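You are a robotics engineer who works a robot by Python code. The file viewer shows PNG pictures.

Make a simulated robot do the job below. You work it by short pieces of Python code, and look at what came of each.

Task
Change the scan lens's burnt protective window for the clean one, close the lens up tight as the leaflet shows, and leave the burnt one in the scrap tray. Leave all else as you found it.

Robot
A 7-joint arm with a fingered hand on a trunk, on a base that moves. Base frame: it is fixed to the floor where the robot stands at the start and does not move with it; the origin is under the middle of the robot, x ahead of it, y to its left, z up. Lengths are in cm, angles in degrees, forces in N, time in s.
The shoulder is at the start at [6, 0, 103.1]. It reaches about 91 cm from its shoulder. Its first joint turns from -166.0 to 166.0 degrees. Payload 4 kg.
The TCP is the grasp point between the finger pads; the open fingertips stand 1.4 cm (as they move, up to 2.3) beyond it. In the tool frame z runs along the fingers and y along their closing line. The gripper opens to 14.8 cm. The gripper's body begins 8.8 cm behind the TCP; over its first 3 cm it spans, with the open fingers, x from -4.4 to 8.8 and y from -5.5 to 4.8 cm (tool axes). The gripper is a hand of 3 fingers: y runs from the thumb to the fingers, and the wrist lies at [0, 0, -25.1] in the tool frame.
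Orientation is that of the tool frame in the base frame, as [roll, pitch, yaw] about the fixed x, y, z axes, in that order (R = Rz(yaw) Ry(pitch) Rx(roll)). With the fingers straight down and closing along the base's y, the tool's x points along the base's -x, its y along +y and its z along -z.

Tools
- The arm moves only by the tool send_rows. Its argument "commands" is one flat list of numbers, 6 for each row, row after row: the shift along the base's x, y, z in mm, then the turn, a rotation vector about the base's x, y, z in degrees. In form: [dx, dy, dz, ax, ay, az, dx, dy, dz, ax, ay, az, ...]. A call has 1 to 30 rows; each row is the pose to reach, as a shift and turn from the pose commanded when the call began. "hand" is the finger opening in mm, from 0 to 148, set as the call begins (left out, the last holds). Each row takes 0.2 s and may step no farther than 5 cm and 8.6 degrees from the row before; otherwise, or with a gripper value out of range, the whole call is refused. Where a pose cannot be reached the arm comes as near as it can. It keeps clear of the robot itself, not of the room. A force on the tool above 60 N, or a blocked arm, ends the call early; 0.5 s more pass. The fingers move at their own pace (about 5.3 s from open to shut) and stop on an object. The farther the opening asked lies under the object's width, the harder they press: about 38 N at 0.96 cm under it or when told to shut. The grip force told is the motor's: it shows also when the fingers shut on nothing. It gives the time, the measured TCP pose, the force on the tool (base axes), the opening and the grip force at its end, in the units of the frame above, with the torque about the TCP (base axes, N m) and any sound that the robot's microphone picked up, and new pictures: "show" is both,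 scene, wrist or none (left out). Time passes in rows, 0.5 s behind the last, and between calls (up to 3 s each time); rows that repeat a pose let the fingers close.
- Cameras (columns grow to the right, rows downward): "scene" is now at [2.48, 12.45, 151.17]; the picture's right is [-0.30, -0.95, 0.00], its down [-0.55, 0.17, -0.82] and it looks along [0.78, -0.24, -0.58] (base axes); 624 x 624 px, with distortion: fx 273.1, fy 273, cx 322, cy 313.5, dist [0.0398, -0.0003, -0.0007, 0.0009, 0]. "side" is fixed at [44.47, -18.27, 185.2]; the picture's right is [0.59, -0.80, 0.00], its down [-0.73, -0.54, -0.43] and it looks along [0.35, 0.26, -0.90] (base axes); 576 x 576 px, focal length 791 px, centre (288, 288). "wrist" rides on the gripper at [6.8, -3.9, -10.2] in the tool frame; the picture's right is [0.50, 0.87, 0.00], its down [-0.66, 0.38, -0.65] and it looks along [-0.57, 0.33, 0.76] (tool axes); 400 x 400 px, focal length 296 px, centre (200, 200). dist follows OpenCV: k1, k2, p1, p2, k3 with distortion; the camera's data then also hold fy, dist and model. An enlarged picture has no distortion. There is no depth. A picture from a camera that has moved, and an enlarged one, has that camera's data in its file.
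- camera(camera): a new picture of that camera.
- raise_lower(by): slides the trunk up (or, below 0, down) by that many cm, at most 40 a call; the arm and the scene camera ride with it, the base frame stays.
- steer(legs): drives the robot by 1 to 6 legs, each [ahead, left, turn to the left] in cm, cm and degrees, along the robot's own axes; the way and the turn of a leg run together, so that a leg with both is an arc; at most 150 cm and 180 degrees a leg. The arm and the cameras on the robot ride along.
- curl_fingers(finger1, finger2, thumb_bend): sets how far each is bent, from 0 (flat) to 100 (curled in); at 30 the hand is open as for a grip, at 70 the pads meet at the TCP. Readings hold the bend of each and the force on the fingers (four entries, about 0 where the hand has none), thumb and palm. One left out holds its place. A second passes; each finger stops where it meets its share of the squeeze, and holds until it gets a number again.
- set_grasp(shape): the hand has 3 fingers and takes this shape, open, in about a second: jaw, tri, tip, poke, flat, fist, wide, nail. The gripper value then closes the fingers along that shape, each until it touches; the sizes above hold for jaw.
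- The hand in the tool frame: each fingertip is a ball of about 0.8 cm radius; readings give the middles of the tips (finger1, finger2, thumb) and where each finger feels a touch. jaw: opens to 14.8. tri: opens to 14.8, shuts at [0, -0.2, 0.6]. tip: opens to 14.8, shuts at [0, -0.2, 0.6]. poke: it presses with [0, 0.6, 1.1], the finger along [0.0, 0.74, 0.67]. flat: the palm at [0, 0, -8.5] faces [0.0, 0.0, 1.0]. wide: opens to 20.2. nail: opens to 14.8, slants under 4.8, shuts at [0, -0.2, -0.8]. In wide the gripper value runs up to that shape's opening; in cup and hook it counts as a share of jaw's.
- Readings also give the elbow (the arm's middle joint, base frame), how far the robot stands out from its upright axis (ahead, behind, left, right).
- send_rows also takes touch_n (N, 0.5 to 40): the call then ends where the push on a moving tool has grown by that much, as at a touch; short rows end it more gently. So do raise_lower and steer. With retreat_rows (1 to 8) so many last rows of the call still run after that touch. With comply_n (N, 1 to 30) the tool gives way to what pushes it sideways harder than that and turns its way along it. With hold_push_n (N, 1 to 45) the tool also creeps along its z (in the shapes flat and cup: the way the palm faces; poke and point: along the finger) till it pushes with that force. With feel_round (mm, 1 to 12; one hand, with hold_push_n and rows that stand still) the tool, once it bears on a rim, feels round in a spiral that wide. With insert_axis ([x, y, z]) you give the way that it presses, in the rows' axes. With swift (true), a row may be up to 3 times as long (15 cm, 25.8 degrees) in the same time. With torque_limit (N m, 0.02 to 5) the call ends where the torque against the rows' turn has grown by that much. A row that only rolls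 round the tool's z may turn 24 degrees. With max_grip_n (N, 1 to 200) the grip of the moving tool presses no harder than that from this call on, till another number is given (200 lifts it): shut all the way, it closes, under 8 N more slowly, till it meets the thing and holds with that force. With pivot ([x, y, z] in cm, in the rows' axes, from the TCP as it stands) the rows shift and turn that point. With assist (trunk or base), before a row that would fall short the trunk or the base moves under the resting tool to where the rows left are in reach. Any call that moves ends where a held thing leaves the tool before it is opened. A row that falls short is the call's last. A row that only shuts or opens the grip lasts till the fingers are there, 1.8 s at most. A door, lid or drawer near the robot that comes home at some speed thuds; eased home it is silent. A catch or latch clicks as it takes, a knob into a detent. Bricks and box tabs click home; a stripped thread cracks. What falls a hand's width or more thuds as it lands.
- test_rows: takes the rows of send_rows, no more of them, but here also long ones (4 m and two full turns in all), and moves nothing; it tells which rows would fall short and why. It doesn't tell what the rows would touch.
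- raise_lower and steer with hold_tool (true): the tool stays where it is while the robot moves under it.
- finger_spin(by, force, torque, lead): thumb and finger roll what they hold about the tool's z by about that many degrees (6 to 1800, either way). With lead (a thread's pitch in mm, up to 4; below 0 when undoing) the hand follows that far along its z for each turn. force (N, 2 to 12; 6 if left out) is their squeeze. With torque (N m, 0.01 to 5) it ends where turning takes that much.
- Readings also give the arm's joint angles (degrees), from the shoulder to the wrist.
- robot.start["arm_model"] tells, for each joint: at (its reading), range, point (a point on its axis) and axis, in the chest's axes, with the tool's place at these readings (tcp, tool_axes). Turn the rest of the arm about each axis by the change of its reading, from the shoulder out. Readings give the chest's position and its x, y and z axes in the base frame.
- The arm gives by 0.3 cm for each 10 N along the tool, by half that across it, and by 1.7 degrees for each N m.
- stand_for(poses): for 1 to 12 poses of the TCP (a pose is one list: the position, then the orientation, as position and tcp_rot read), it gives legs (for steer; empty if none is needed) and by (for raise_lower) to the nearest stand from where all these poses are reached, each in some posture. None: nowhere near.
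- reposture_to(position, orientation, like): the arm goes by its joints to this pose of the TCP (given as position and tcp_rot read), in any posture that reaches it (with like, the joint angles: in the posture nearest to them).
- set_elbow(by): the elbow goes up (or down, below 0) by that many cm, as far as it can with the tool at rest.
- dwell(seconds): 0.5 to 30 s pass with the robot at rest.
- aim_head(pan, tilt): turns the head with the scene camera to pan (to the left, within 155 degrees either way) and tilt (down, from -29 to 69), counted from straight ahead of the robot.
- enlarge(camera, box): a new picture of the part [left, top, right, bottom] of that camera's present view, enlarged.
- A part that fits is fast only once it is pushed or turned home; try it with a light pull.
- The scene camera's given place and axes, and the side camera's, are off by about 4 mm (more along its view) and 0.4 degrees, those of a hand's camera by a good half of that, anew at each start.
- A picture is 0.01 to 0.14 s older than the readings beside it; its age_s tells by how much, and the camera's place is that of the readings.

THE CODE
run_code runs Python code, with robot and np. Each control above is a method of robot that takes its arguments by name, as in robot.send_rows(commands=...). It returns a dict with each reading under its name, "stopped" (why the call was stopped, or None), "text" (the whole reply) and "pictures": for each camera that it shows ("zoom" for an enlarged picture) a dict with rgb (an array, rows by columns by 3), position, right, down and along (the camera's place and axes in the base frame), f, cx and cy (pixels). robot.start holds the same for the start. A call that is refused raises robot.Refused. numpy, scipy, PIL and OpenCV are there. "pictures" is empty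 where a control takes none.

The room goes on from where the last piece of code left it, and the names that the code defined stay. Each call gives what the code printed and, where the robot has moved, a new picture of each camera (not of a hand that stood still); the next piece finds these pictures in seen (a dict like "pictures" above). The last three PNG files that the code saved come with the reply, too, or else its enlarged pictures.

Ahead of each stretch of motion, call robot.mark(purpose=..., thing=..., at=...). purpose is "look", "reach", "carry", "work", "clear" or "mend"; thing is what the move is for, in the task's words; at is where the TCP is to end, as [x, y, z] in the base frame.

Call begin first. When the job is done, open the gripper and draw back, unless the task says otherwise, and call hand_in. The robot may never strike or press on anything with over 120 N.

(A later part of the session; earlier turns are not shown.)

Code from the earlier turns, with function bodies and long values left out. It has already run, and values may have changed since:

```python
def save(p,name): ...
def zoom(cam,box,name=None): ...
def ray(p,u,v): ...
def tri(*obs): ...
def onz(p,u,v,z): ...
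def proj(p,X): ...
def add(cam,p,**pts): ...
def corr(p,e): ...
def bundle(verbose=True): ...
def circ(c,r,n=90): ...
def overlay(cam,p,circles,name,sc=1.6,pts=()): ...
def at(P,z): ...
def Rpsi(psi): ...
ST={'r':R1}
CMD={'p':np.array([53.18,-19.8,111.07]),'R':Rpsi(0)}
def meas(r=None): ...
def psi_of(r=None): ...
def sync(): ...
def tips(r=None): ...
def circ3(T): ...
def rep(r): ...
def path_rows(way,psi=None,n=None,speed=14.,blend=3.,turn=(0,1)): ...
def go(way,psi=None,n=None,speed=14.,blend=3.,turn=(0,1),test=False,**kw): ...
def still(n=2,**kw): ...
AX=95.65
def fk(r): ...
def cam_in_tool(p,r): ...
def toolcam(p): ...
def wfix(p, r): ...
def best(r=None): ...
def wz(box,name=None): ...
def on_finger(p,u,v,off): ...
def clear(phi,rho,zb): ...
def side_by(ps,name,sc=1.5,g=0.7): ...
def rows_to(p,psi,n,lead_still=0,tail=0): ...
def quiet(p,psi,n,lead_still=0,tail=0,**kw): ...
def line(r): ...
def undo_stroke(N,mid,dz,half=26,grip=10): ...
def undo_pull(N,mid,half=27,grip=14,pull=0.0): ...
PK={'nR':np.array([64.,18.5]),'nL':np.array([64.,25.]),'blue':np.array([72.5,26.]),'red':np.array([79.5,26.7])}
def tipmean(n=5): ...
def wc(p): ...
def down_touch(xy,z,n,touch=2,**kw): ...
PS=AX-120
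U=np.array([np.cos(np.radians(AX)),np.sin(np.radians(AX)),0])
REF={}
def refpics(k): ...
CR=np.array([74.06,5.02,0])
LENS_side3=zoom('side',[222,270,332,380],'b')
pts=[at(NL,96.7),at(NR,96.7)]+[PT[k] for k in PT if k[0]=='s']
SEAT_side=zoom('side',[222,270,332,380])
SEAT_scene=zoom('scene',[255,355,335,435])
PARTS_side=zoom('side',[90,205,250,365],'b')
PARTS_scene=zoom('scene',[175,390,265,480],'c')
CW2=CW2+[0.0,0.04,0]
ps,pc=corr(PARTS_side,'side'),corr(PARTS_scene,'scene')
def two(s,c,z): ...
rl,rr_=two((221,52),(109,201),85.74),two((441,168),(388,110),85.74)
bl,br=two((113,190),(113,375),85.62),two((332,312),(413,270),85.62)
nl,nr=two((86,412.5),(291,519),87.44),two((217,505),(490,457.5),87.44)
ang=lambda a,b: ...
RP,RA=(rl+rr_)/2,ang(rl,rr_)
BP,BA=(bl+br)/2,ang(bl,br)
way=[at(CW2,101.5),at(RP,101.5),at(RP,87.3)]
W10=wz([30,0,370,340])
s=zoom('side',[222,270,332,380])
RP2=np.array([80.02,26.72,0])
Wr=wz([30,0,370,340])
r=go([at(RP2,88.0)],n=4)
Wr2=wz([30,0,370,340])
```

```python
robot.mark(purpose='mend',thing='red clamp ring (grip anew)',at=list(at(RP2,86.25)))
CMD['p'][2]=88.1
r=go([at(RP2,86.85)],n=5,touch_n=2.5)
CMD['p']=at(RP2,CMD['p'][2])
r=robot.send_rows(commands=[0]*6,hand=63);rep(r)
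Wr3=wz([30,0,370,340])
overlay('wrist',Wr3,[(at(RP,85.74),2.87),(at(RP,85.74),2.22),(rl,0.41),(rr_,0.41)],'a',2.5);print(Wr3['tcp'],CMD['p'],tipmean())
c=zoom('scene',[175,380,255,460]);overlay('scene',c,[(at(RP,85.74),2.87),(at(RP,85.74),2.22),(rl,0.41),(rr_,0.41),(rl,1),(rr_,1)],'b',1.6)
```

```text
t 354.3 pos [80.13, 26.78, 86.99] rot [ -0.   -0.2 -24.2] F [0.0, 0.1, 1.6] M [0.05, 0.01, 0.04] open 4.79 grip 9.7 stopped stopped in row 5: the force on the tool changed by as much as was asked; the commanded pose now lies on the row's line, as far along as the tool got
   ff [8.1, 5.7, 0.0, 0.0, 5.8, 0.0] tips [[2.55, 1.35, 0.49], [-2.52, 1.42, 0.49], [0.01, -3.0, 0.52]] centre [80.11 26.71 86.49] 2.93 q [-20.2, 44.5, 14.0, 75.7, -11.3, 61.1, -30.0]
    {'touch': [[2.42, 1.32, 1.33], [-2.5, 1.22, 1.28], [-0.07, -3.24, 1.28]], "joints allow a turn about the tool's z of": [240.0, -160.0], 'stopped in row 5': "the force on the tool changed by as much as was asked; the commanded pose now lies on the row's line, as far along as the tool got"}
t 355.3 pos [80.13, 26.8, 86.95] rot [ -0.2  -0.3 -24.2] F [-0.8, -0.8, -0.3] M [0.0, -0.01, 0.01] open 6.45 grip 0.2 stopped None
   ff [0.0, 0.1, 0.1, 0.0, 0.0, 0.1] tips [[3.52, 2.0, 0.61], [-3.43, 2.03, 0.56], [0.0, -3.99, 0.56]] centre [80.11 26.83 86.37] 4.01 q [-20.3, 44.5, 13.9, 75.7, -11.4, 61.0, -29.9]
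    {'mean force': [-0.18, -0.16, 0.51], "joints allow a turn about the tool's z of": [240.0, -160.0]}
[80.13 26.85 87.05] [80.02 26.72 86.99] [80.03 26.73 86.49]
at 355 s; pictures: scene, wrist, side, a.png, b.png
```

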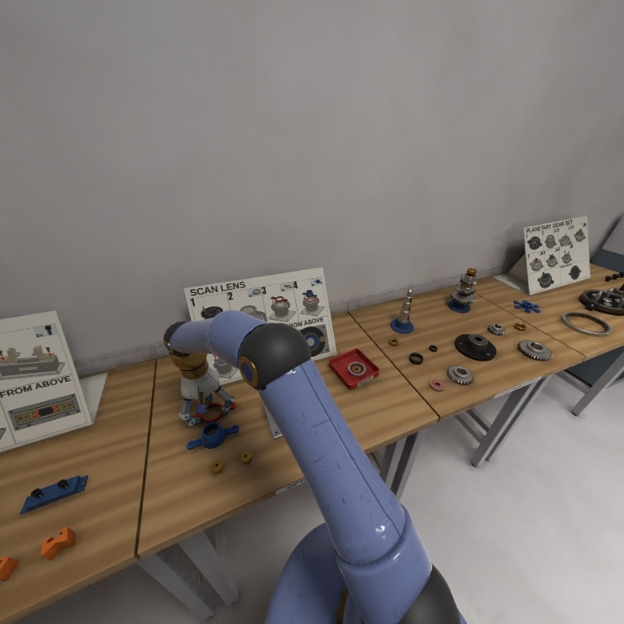

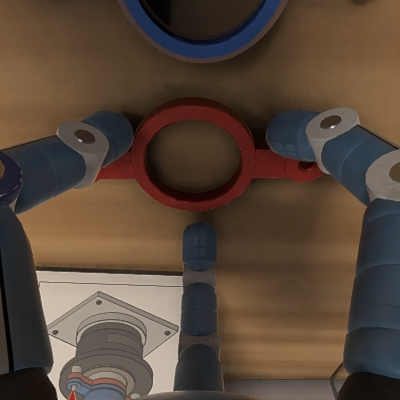

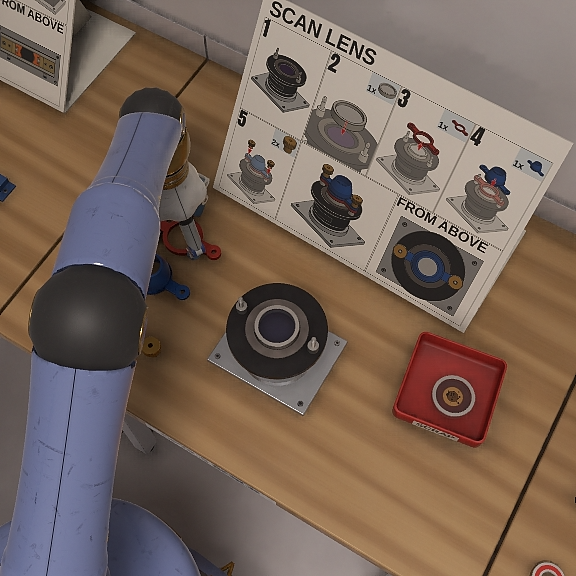

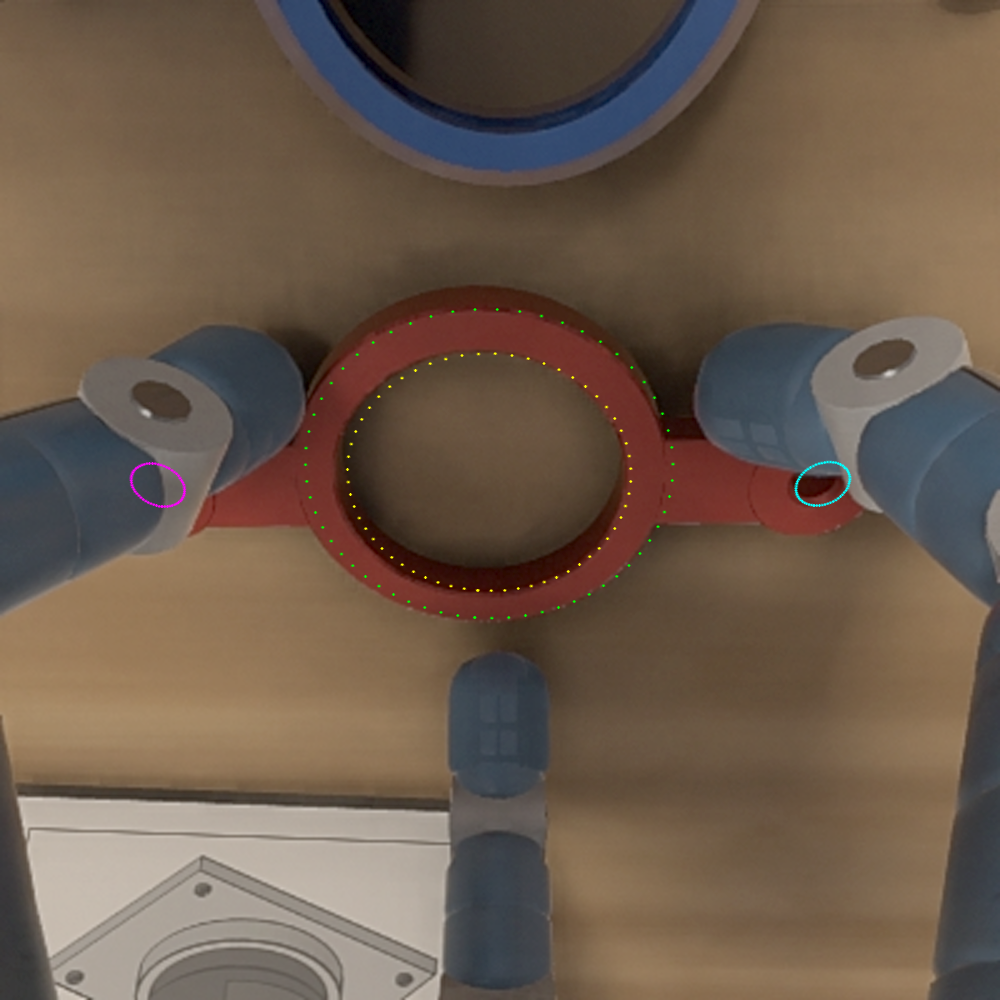

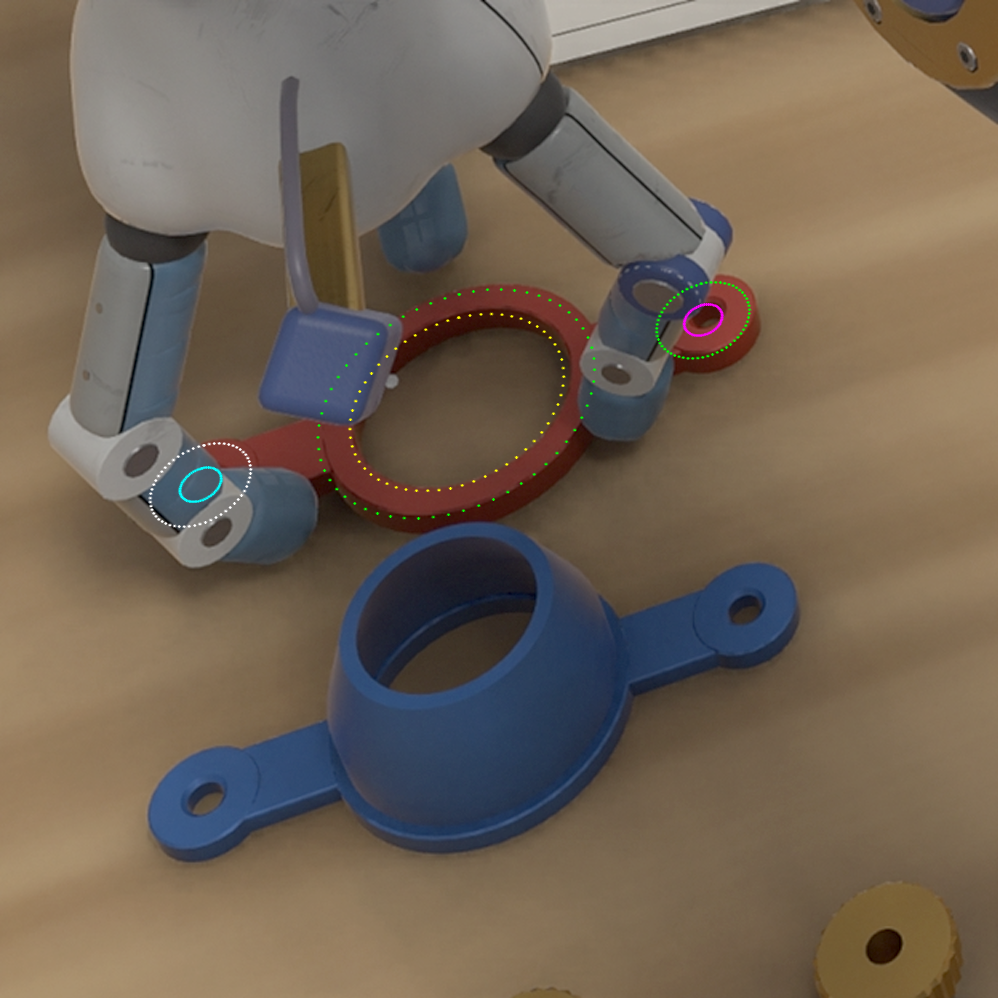

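```python
RP2=np.array([80.08,26.52,0])
r=go([at(RP2,86.45)],n=3)
r=robot.send_rows(commands=[0]*18,hold_push_n=10);rep(r)
r=robot.send_rows(commands=[0]*24,hand=44,max_grip_n=9,hold_push_n=10);rep(r)
print(tipmean())
Wr4=wz([30,0,370,340]);side_by([REF['red_up']['w'],Wr4],'a',2)
```

```text
t 356.4 pos [80.11, 26.55, 86.51] rot [ -0.1  -0.2 -24.4] F [0.6, -0.1, 0.5] M [0.02, 0.01, -0.03] open 6.46 grip 0.1 stopped None
   ff [0.8, 0.1, 0.1, 0.0, 0.0, 0.1] tips [[3.52, 2.0, 0.61], [-3.43, 2.03, 0.56], [0.0, -3.99, 0.56]] centre [80.09 26.58 85.93] 4.01 q [-19.9, 44.7, 13.9, 76.5, -11.4, 60.2, -30.1]
    {'touch': [[3.42, 2.16, 1.55], None, None], "joints allow a turn about the tool's z of": [240.0, -160.0]}
t 357.5 pos [80.07, 26.5, 86.47] rot [  0.2  -0.2 -24.2] F [0.0, -0.2, 11.4] M [0.01, 0.09, 0.02] open 6.26 grip 0.0 stopped None
   ff [4.9, 2.8, 0.0, 0.0, 3.5, 0.0] tips [[3.43, 1.94, 0.64], [-3.42, 1.94, 0.63], [0.06, -4.04, 0.6]] centre [80.04 26.44 85.85] 3.97 q [-19.8, 44.8, 14.0, 76.5, -11.3, 59.9, -30.2]
    {'mean force': [-0.36, -0.07, 8.22], 'touch': [[3.43, 1.93, 1.55], [-3.46, 2.0, 1.47], [0.08, -4.34, 1.53]], "joints allow a turn about the tool's z of": [240.0, -160.0]}
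t 359.2 pos [80.07, 26.55, 86.44] rot [  0.   -0.3 -24.3] F [-1.7, 1.9, 9.9] M [0.12, 0.09, -0.03] open 5.28 grip 9.3 stopped None
   ff [11.8, 9.1, 0.1, 0.1, 8.7, 0.1] tips [[3.15, 1.76, 0.48], [-3.06, 1.65, 0.47], [0.0, -3.1, 0.64]] centre [80.13 26.86 85.91] 3.41 q [-19.9, 44.8, 13.9, 76.4, -11.3, 59.9, -30.2]
    {'mean force': [-0.51, 0.84, 8.73], 'touch': [[2.9, 1.69, 0.99], [-2.6, 1.58, 0.81], [-0.02, -2.83, 0.82]], "joints allow a turn about the tool's z of": [240.0, -160.0]}
[80.1  26.62 85.44]
at 359 s; pictures: scene, wrist, side, a.png
```

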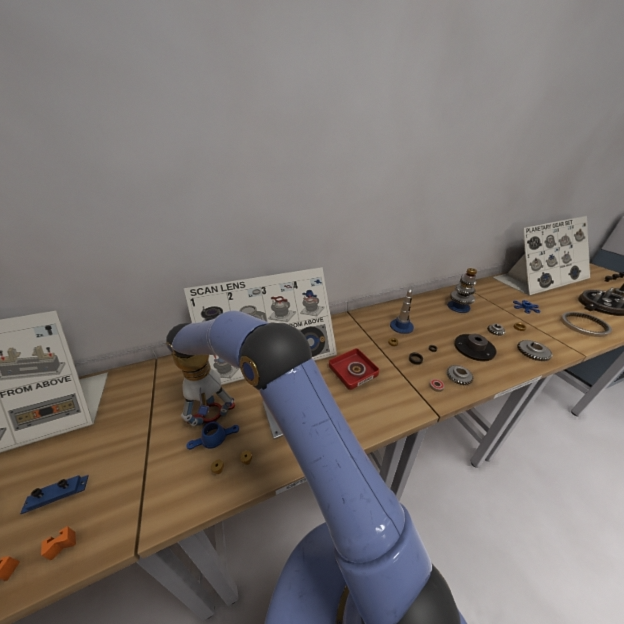

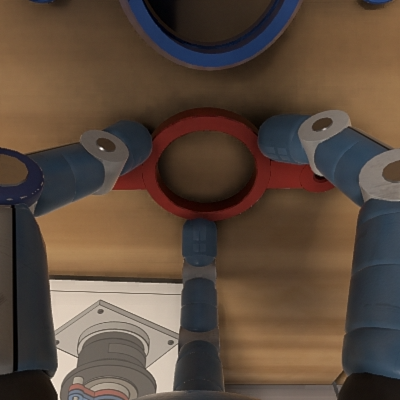

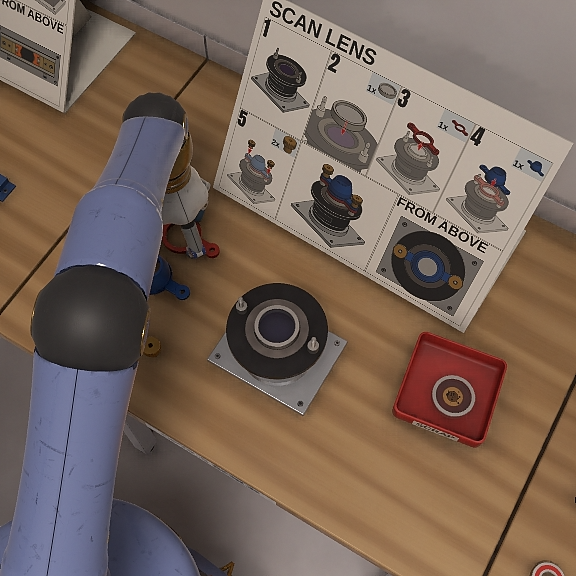

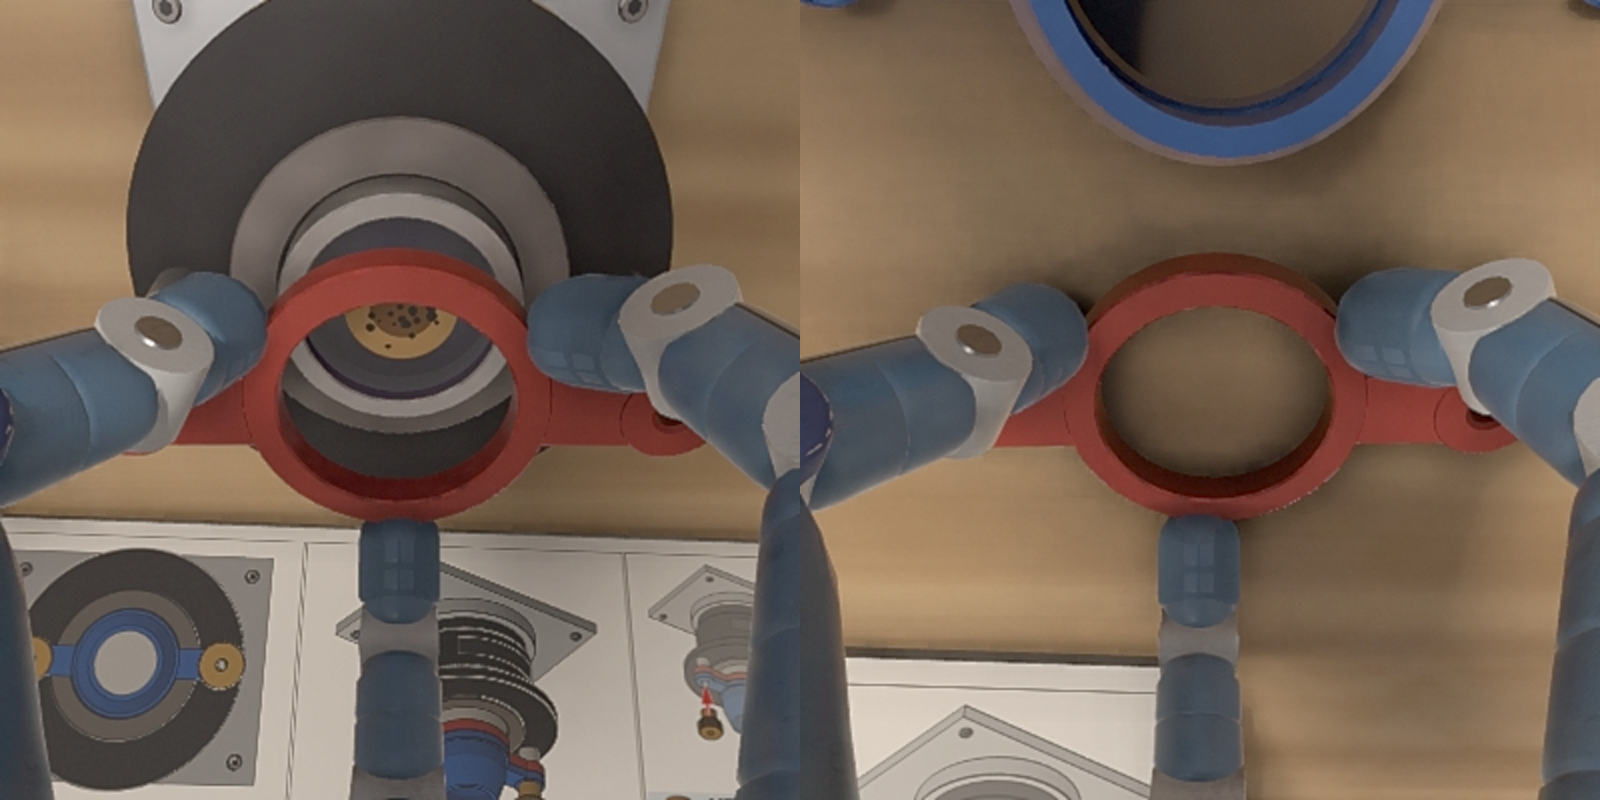

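```python
CMD['p']=at(RP2,85.98)
robot.mark(purpose='carry',thing='red clamp ring, onto the studs',at=list(at(CR,96.05)))
r=quiet(at(RP2,87.6),RA-120,3,1,max_grip_n=5,hand=44);rep(r)
Wr5=wz([30,0,370,340]);side_by([Wr4,Wr5],'a',2)
c=zoom('scene',[175,385,245,455],'b')
```

```text
t 360.4 pos [80.17, 26.5, 87.55] rot [ -0.2  -0.3 -24.1] F [-0.8, 0.6, -0.1] M [-0.02, -0.02, 0.0] open 5.3 grip 5.0 stopped None
   ff [4.3, 4.5, 0.0, 0.1, 3.8, 0.1] tips [[3.15, 1.76, 0.48], [-3.03, 1.82, 0.53], [-0.07, -3.28, 0.58]] centre [80.21 26.69 87.02] 3.48 q [-20.0, 44.0, 14.0, 75.6, -11.3, 61.7, -30.2]
    {'touch': [[2.6, 1.55, 0.67], [-2.47, 1.44, 0.66], [0.02, -2.53, 0.73]], "joints allow a turn about the tool's z of": [240.0, -160.0]}
at 360 s; pictures: scene, wrist, side, a.png, b.png
```

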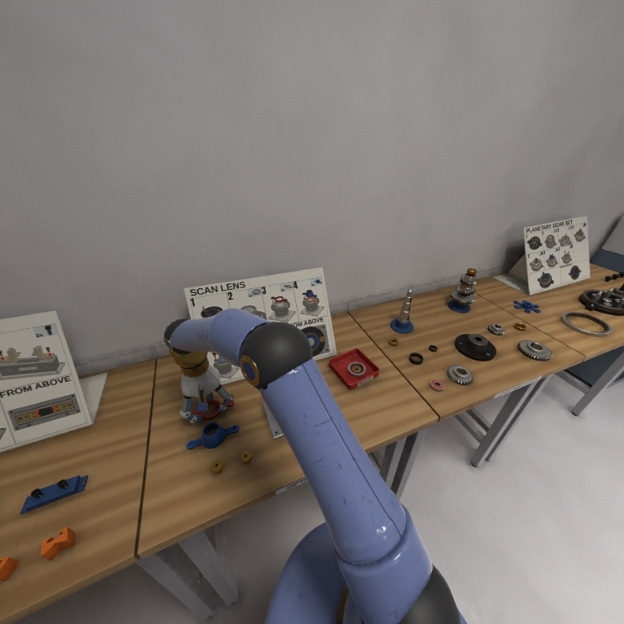

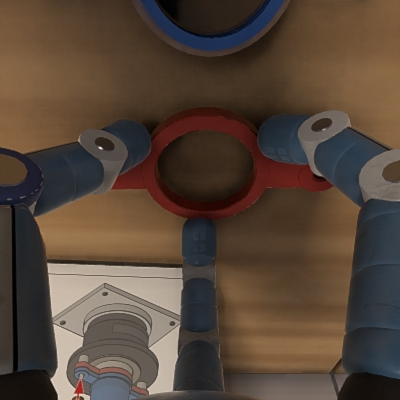

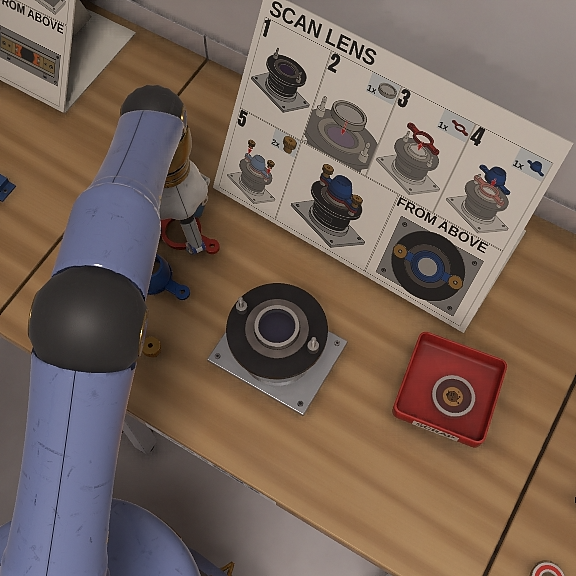

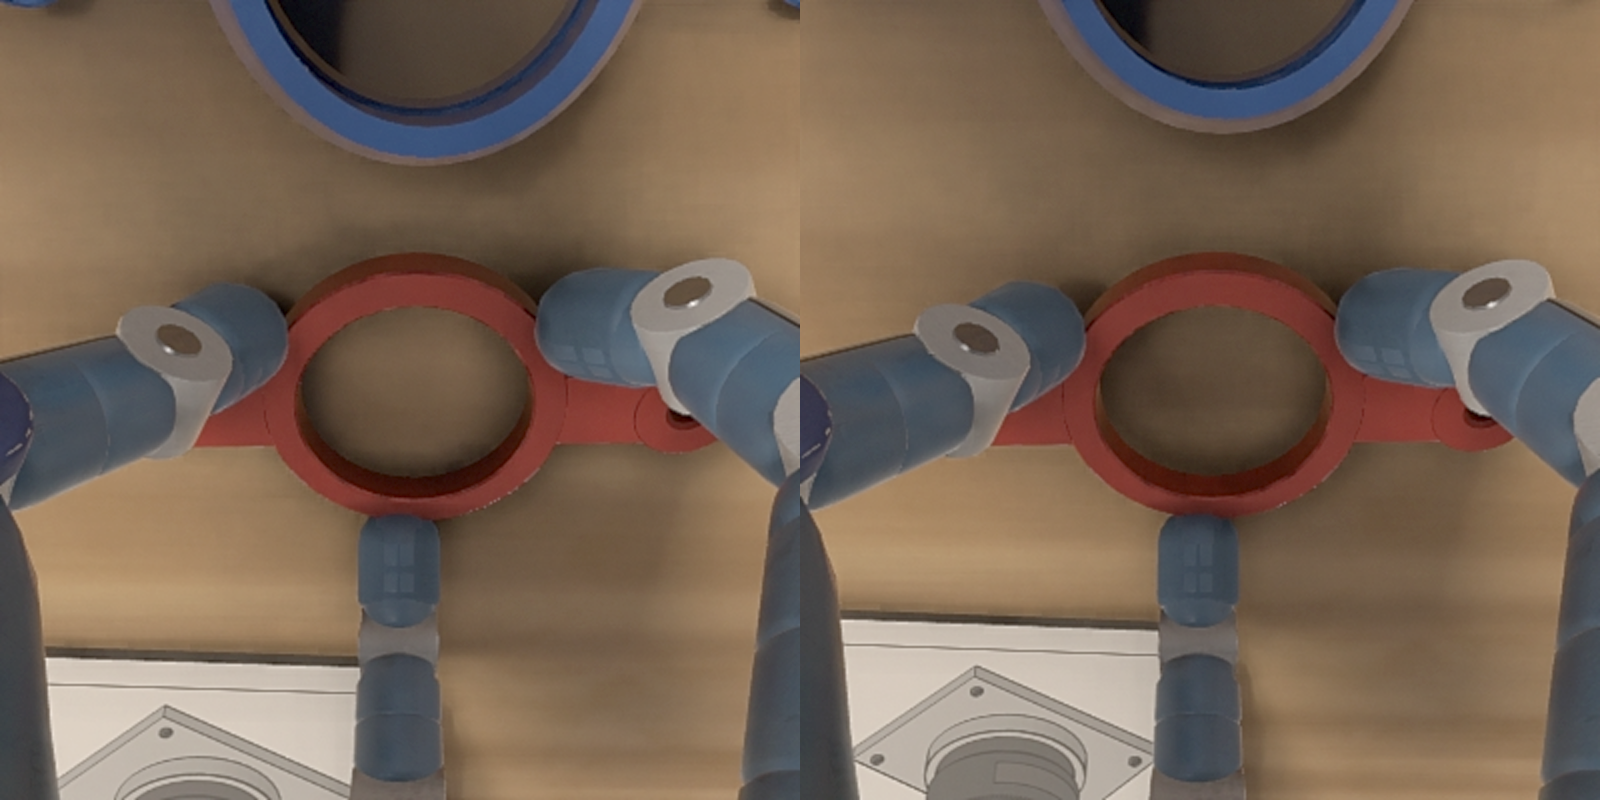

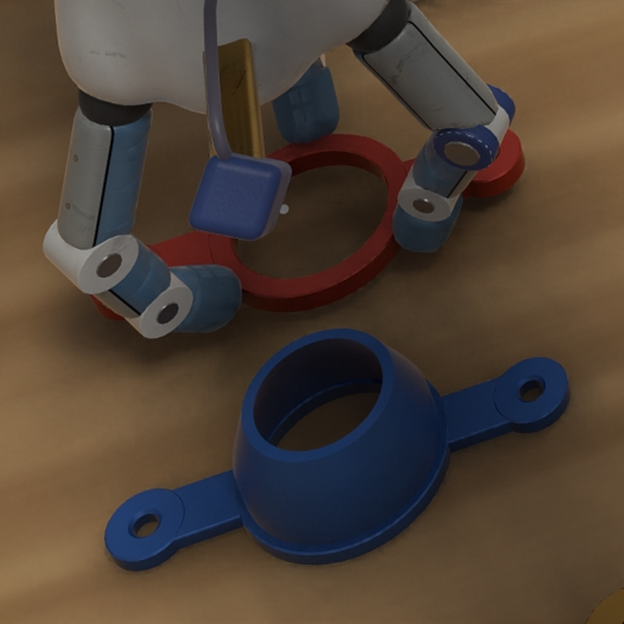

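```python
CR2=CR+[-0.13,-0.25,0]
way=[at(RP2,101.5),at(CR2,101.5),at(CR2,98.6)]
r=go(way,psi=PS,blend=6,speed=11)
x=refpics('red_over');print(x['w']['tcp'])
side_by([REF['red_up']['w'],x['w']],'a',2);side_by([REF['red_up']['c'],x['c']],'b',2);side_by([REF['red_up']['s'],x['s']],'c',2)
```

```text
t 364.6 pos [74.05, 4.8, 98.73] rot [ -0.1  -0.2 -24.1] F [0.0, 0.2, -0.5] M [-0.02, 0.03, -0.02] open 5.31 grip 4.9 stopped None
   ff [4.1, 4.1, 0.1, 0.0, 3.6, 0.0] tips [[3.15, 1.76, 0.48], [-3.03, 1.82, 0.53], [-0.07, -3.28, 0.58]] centre [74.09  5.   98.2 ] 3.48 q [3.1, 15.8, 11.5, 100.3, -3.7, 64.1, -56.1]
    {'touch': [[2.66, 1.56, 0.62], [-2.48, 1.59, 0.74], [-0.07, -2.66, 0.61]], "joints allow a turn about the tool's z of": [240.0, -120.0]}
[74.05  4.85 98.7 ]
at 365 s; pictures: scene, wrist, side, a.png, b.png, c.png
```

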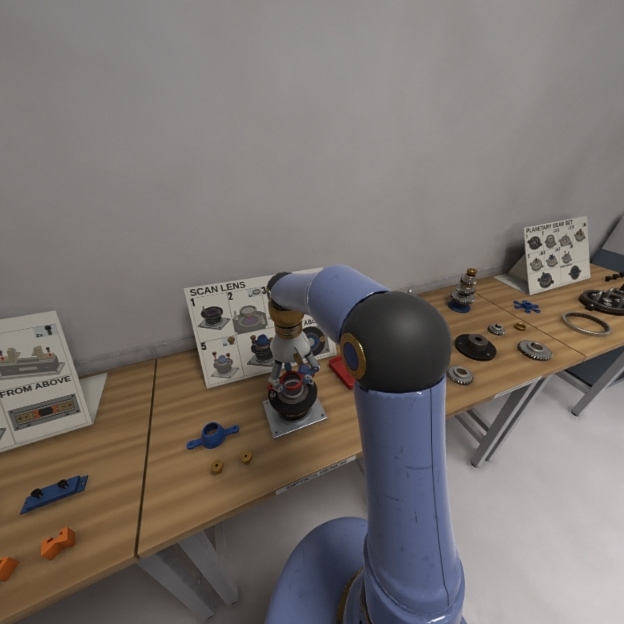

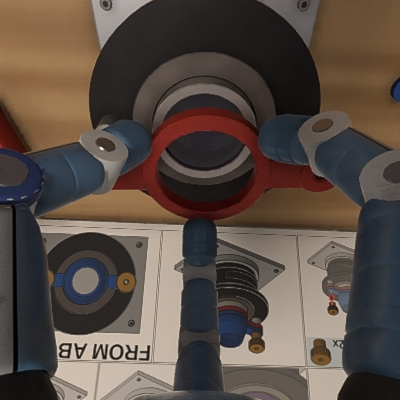

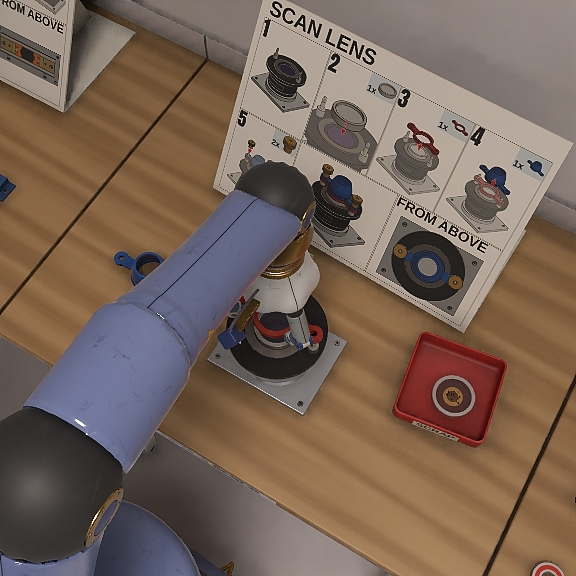

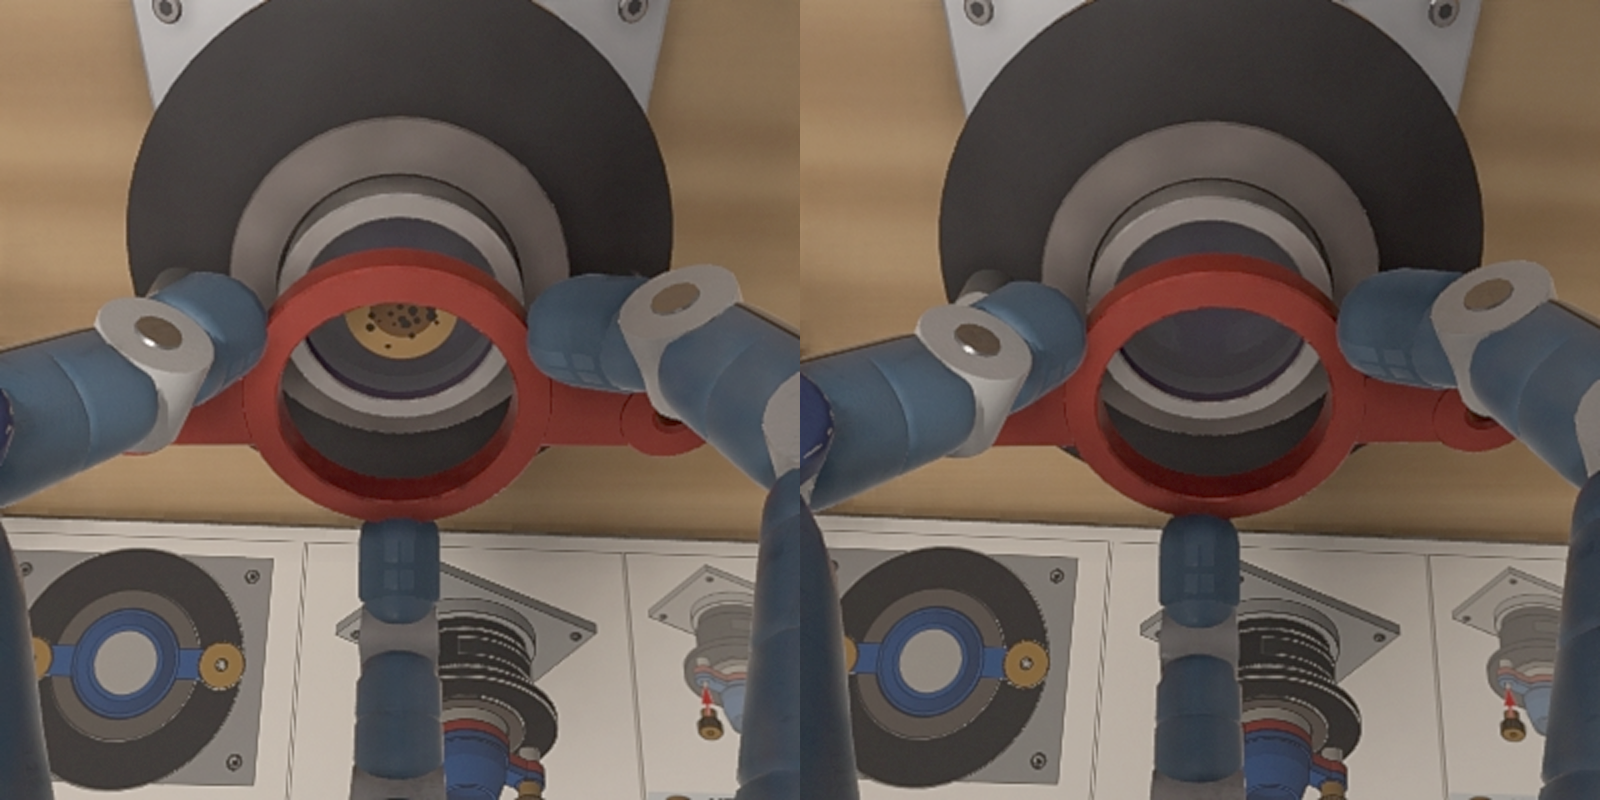

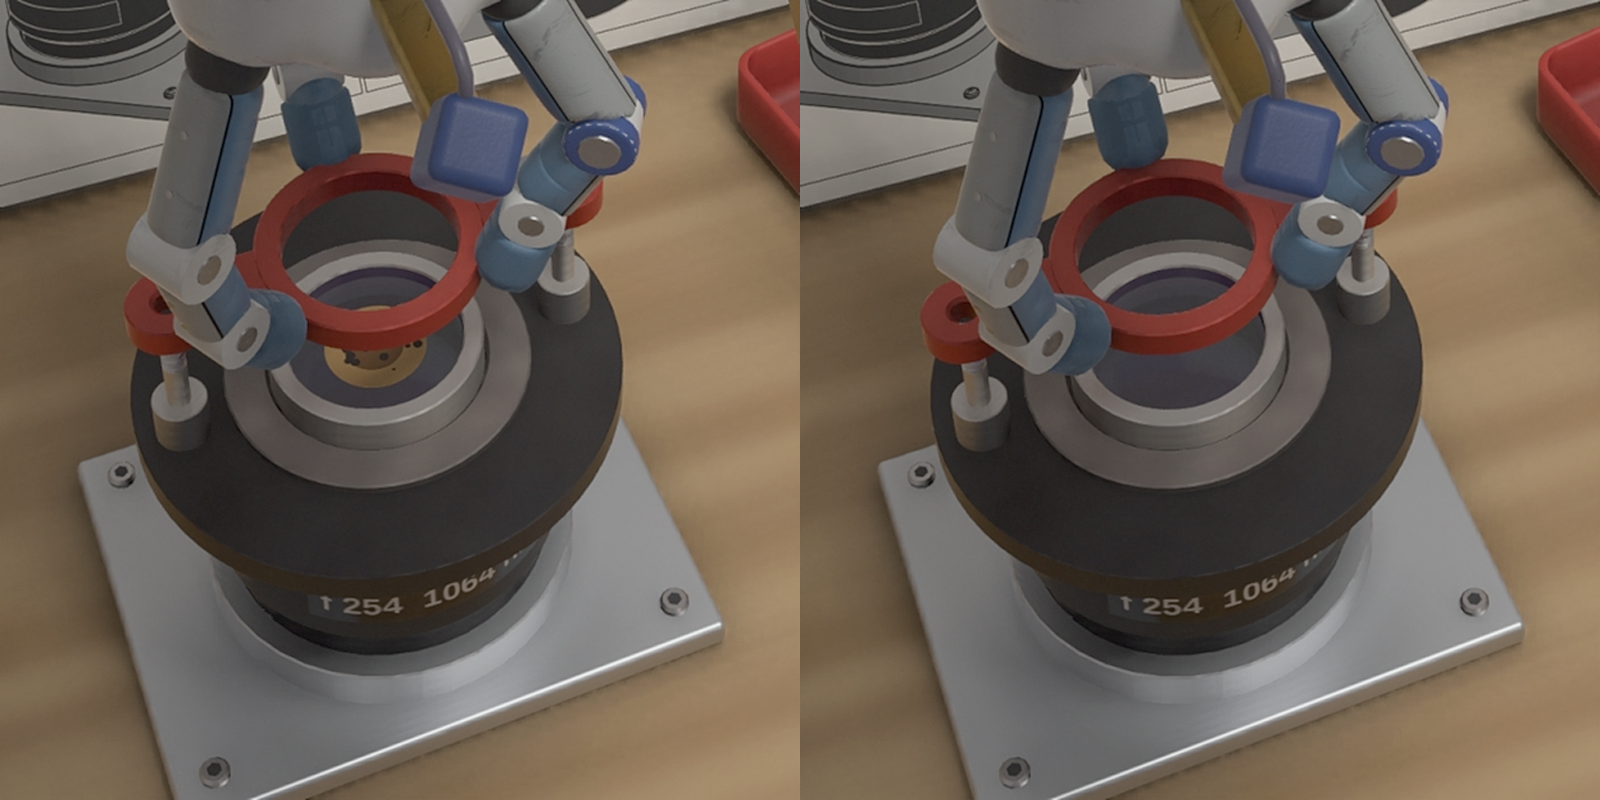

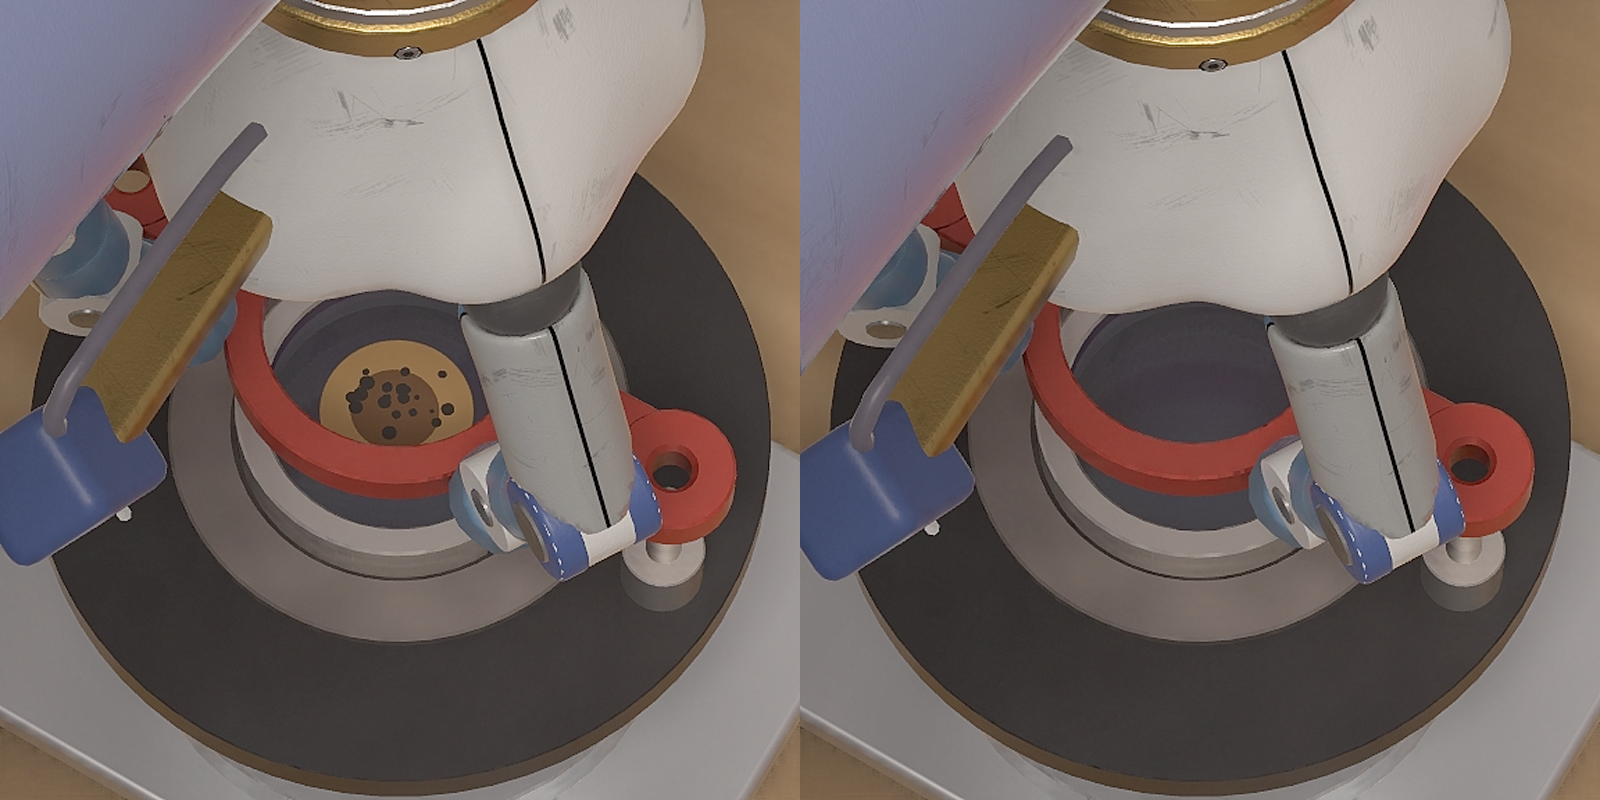

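```python
def edgefit(cam,p,circles,x0,free,iters=4,win=0.22):
    # fit a rigid set of level circles to picture edges. circles: (offset along axis, dz, radius, a0, a1)
    pass
sS,sC=corr(SEAT_side,'side'),corr(SEAT_scene,'scene')
studL=tri((sS,101.5*.96,155.5*.96),(sC,(728.3-600)*1.04,256.8*1.04));studR=tri((sS,500.3*.96,375.5*.96),(sC,(1020.7-600)*1.04,164.2*1.04))
print(studL,studR)
a_=zoom('side',[295,315,335,355],'a');b_=zoom('scene',[259,374,289,404],'b')
for z in (97.85,97.95,98.05):
    print(z,onz(corr(x['s'],'side'),672.5*.72,461*.72,z),onz(corr(x['c'],'scene'),160*.78,308*.78,z),onz(corr(x['w'],'wrist'),679/2,410/2,z))
Pc=np.array([74.17,5.09,0])
cs=[(at(Pc,97.95),2.87),(at(Pc,97.95),2.25),(at(Pc,97.25),2.87),(at(Pc+5.2*U,97.95),.45),(at(Pc-5.2*U,97.95),.45),(at(Pc+5.2*U,97.95),1),(at(Pc-5.2*U,97.95),1)]
overlay('scene',x['c'],cs,'b',1.6,pts=pts);overlay('side',x['s'],cs,'c',1.7,pts=pts);overlay('wrist',x['w'],cs,'a',2.5,pts=pts)
```

```text
(array([73.61, 10.2 , 96.71]), [0.0, 0.0]) (array([74.62, -0.13, 96.7 ]), [0.0, 0.0])
97.85 [74.85 -0.03 97.85] [73.78 10.33 97.85] [73.63 10.25 97.85]
97.95 [74.81 -0.05 97.95] [73.7  10.33 97.95] [73.56 10.2  97.95]
98.05 [74.78 -0.07 98.05] [73.61 10.34 98.05] [73.5  10.14 98.05]
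at 365 s; pictures: b.png, c.png, a.png
```

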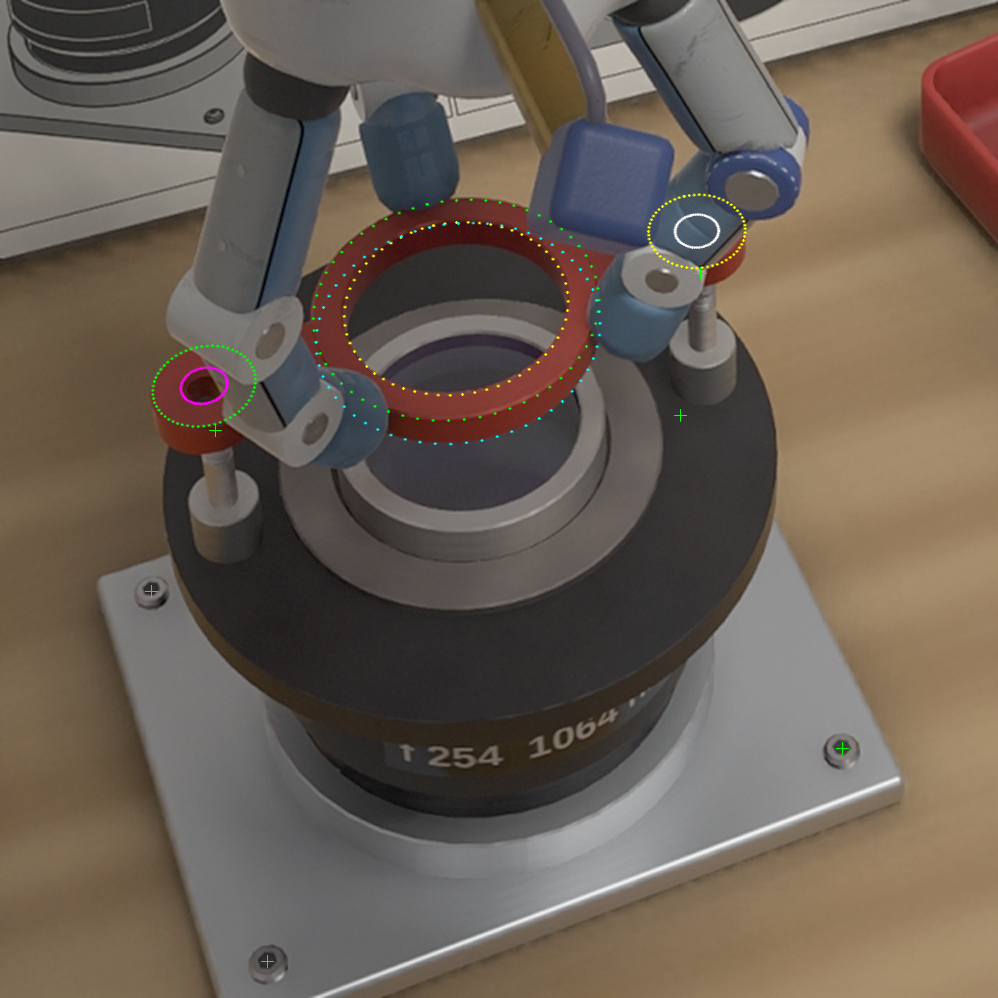

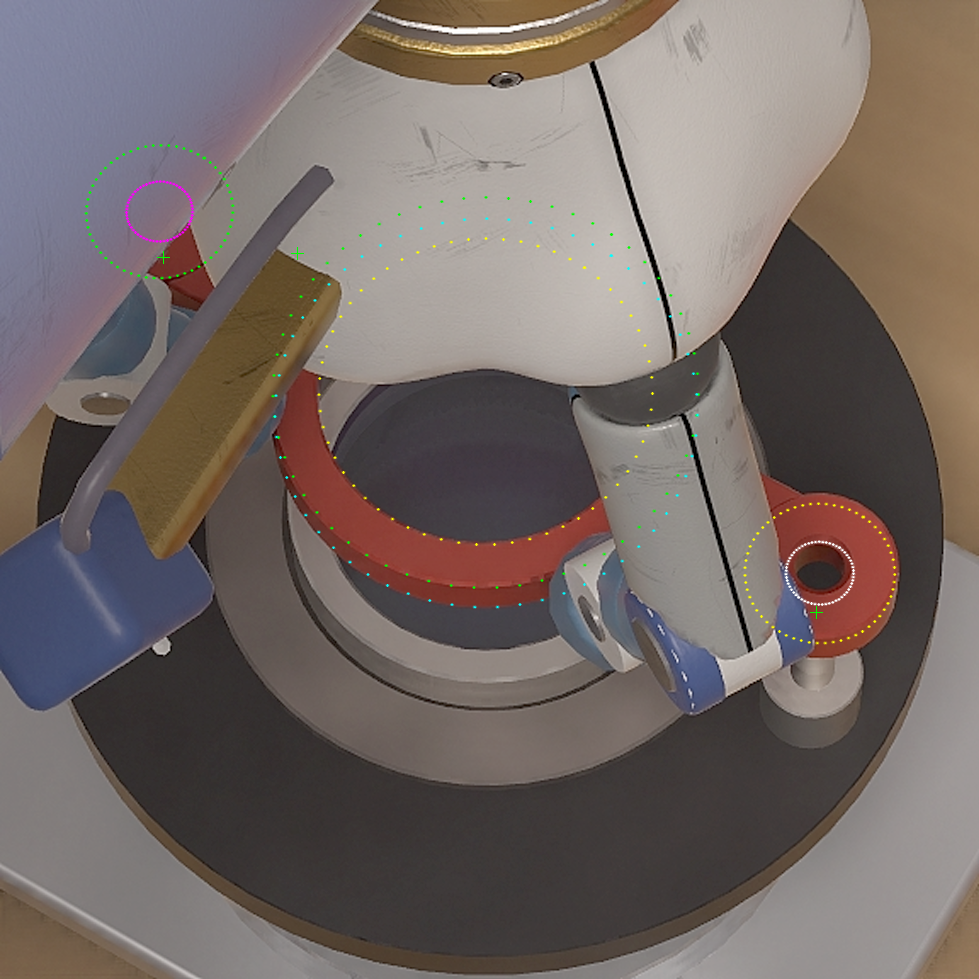

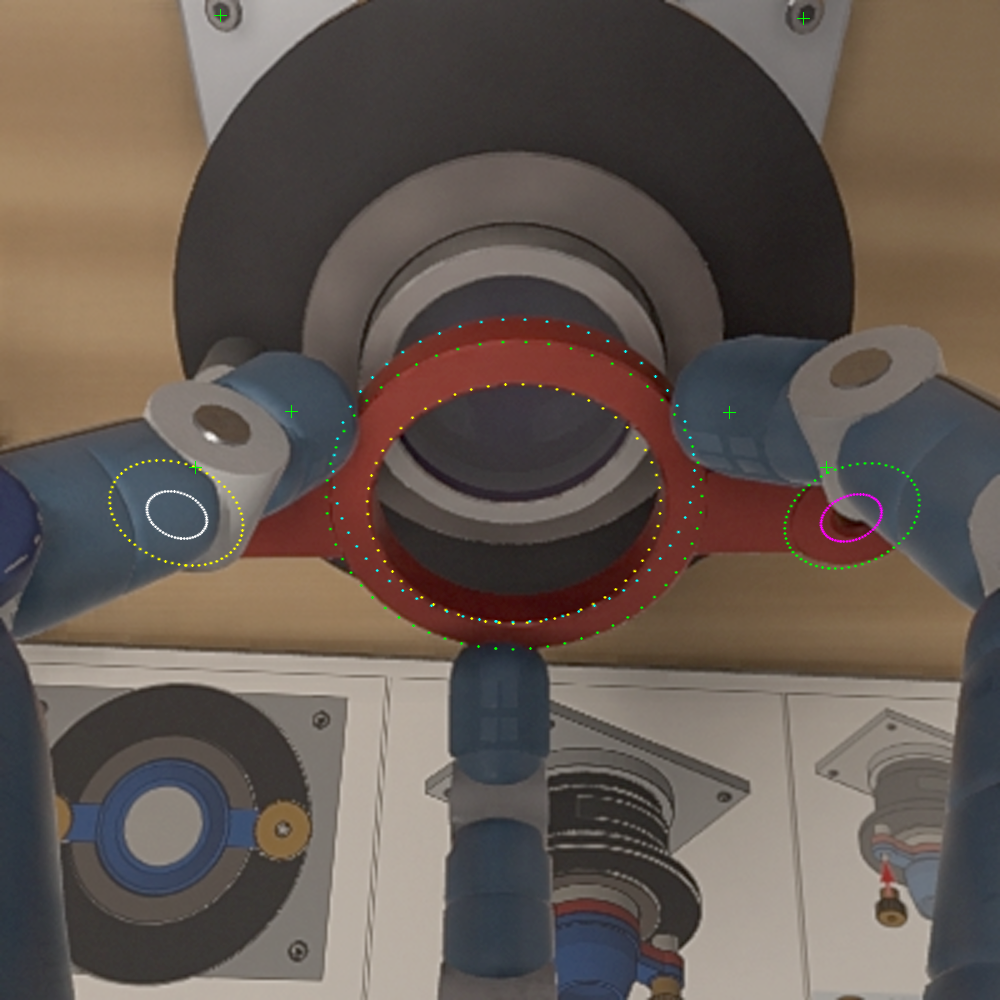

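```python
CR3=CR2+[-0.06,-0.05,0]
r=go([at(CR3,98.25),at(CR3,95.85)],psi=PS-0.8,n=12,blend=0.15,turn=(0,0.2),touch_n=2.5)
if r['stopped']: CMD['p']=at(CR3,(tipmean()[2]+0.53+r['position'][2])/2)
x=refpics('red_in');print(x['w']['tcp'],CMD['p'])
side_by([REF['red']['w'],x['w']],'a',2);side_by([REF['red']['c'],x['c']],'b',2);side_by([REF['red']['s'],x['s']],'c',2)
```

```text
t 366.9 pos [74.14, 4.71, 97.06] rot [ -0.3  -0.3 -25.2] F [0.1, -0.8, -0.5] M [0.01, 0.01, -0.02] open 4.15 grip 5.1 stopped stopped in row 9: the force on the tool changed by as much as was asked; the commanded pose now lies on the row's line, as far along as the tool got
   ff [0.1, 0.1, 0.0, 0.0, 0.0, 0.0] tips [[2.24, 1.33, 0.42], [-2.11, 1.19, 0.35], [0.01, -2.4, 0.31]] centre [74.08  4.82 96.7 ] 2.48 q [3.0, 16.8, 11.2, 102.0, -4.0, 61.4, -55.1]
    {"joints allow a turn about the tool's z of": [240.0, -170.0], 'stopped in row 9': "the force on the tool changed by as much as was asked; the commanded pose now lies on the row's line, as far along as the tool got"}
[74.13  4.76 97.01] [73.87  4.72 97.07]
at 367 s; pictures: scene, wrist, side, a.png, b.png, c.png
```

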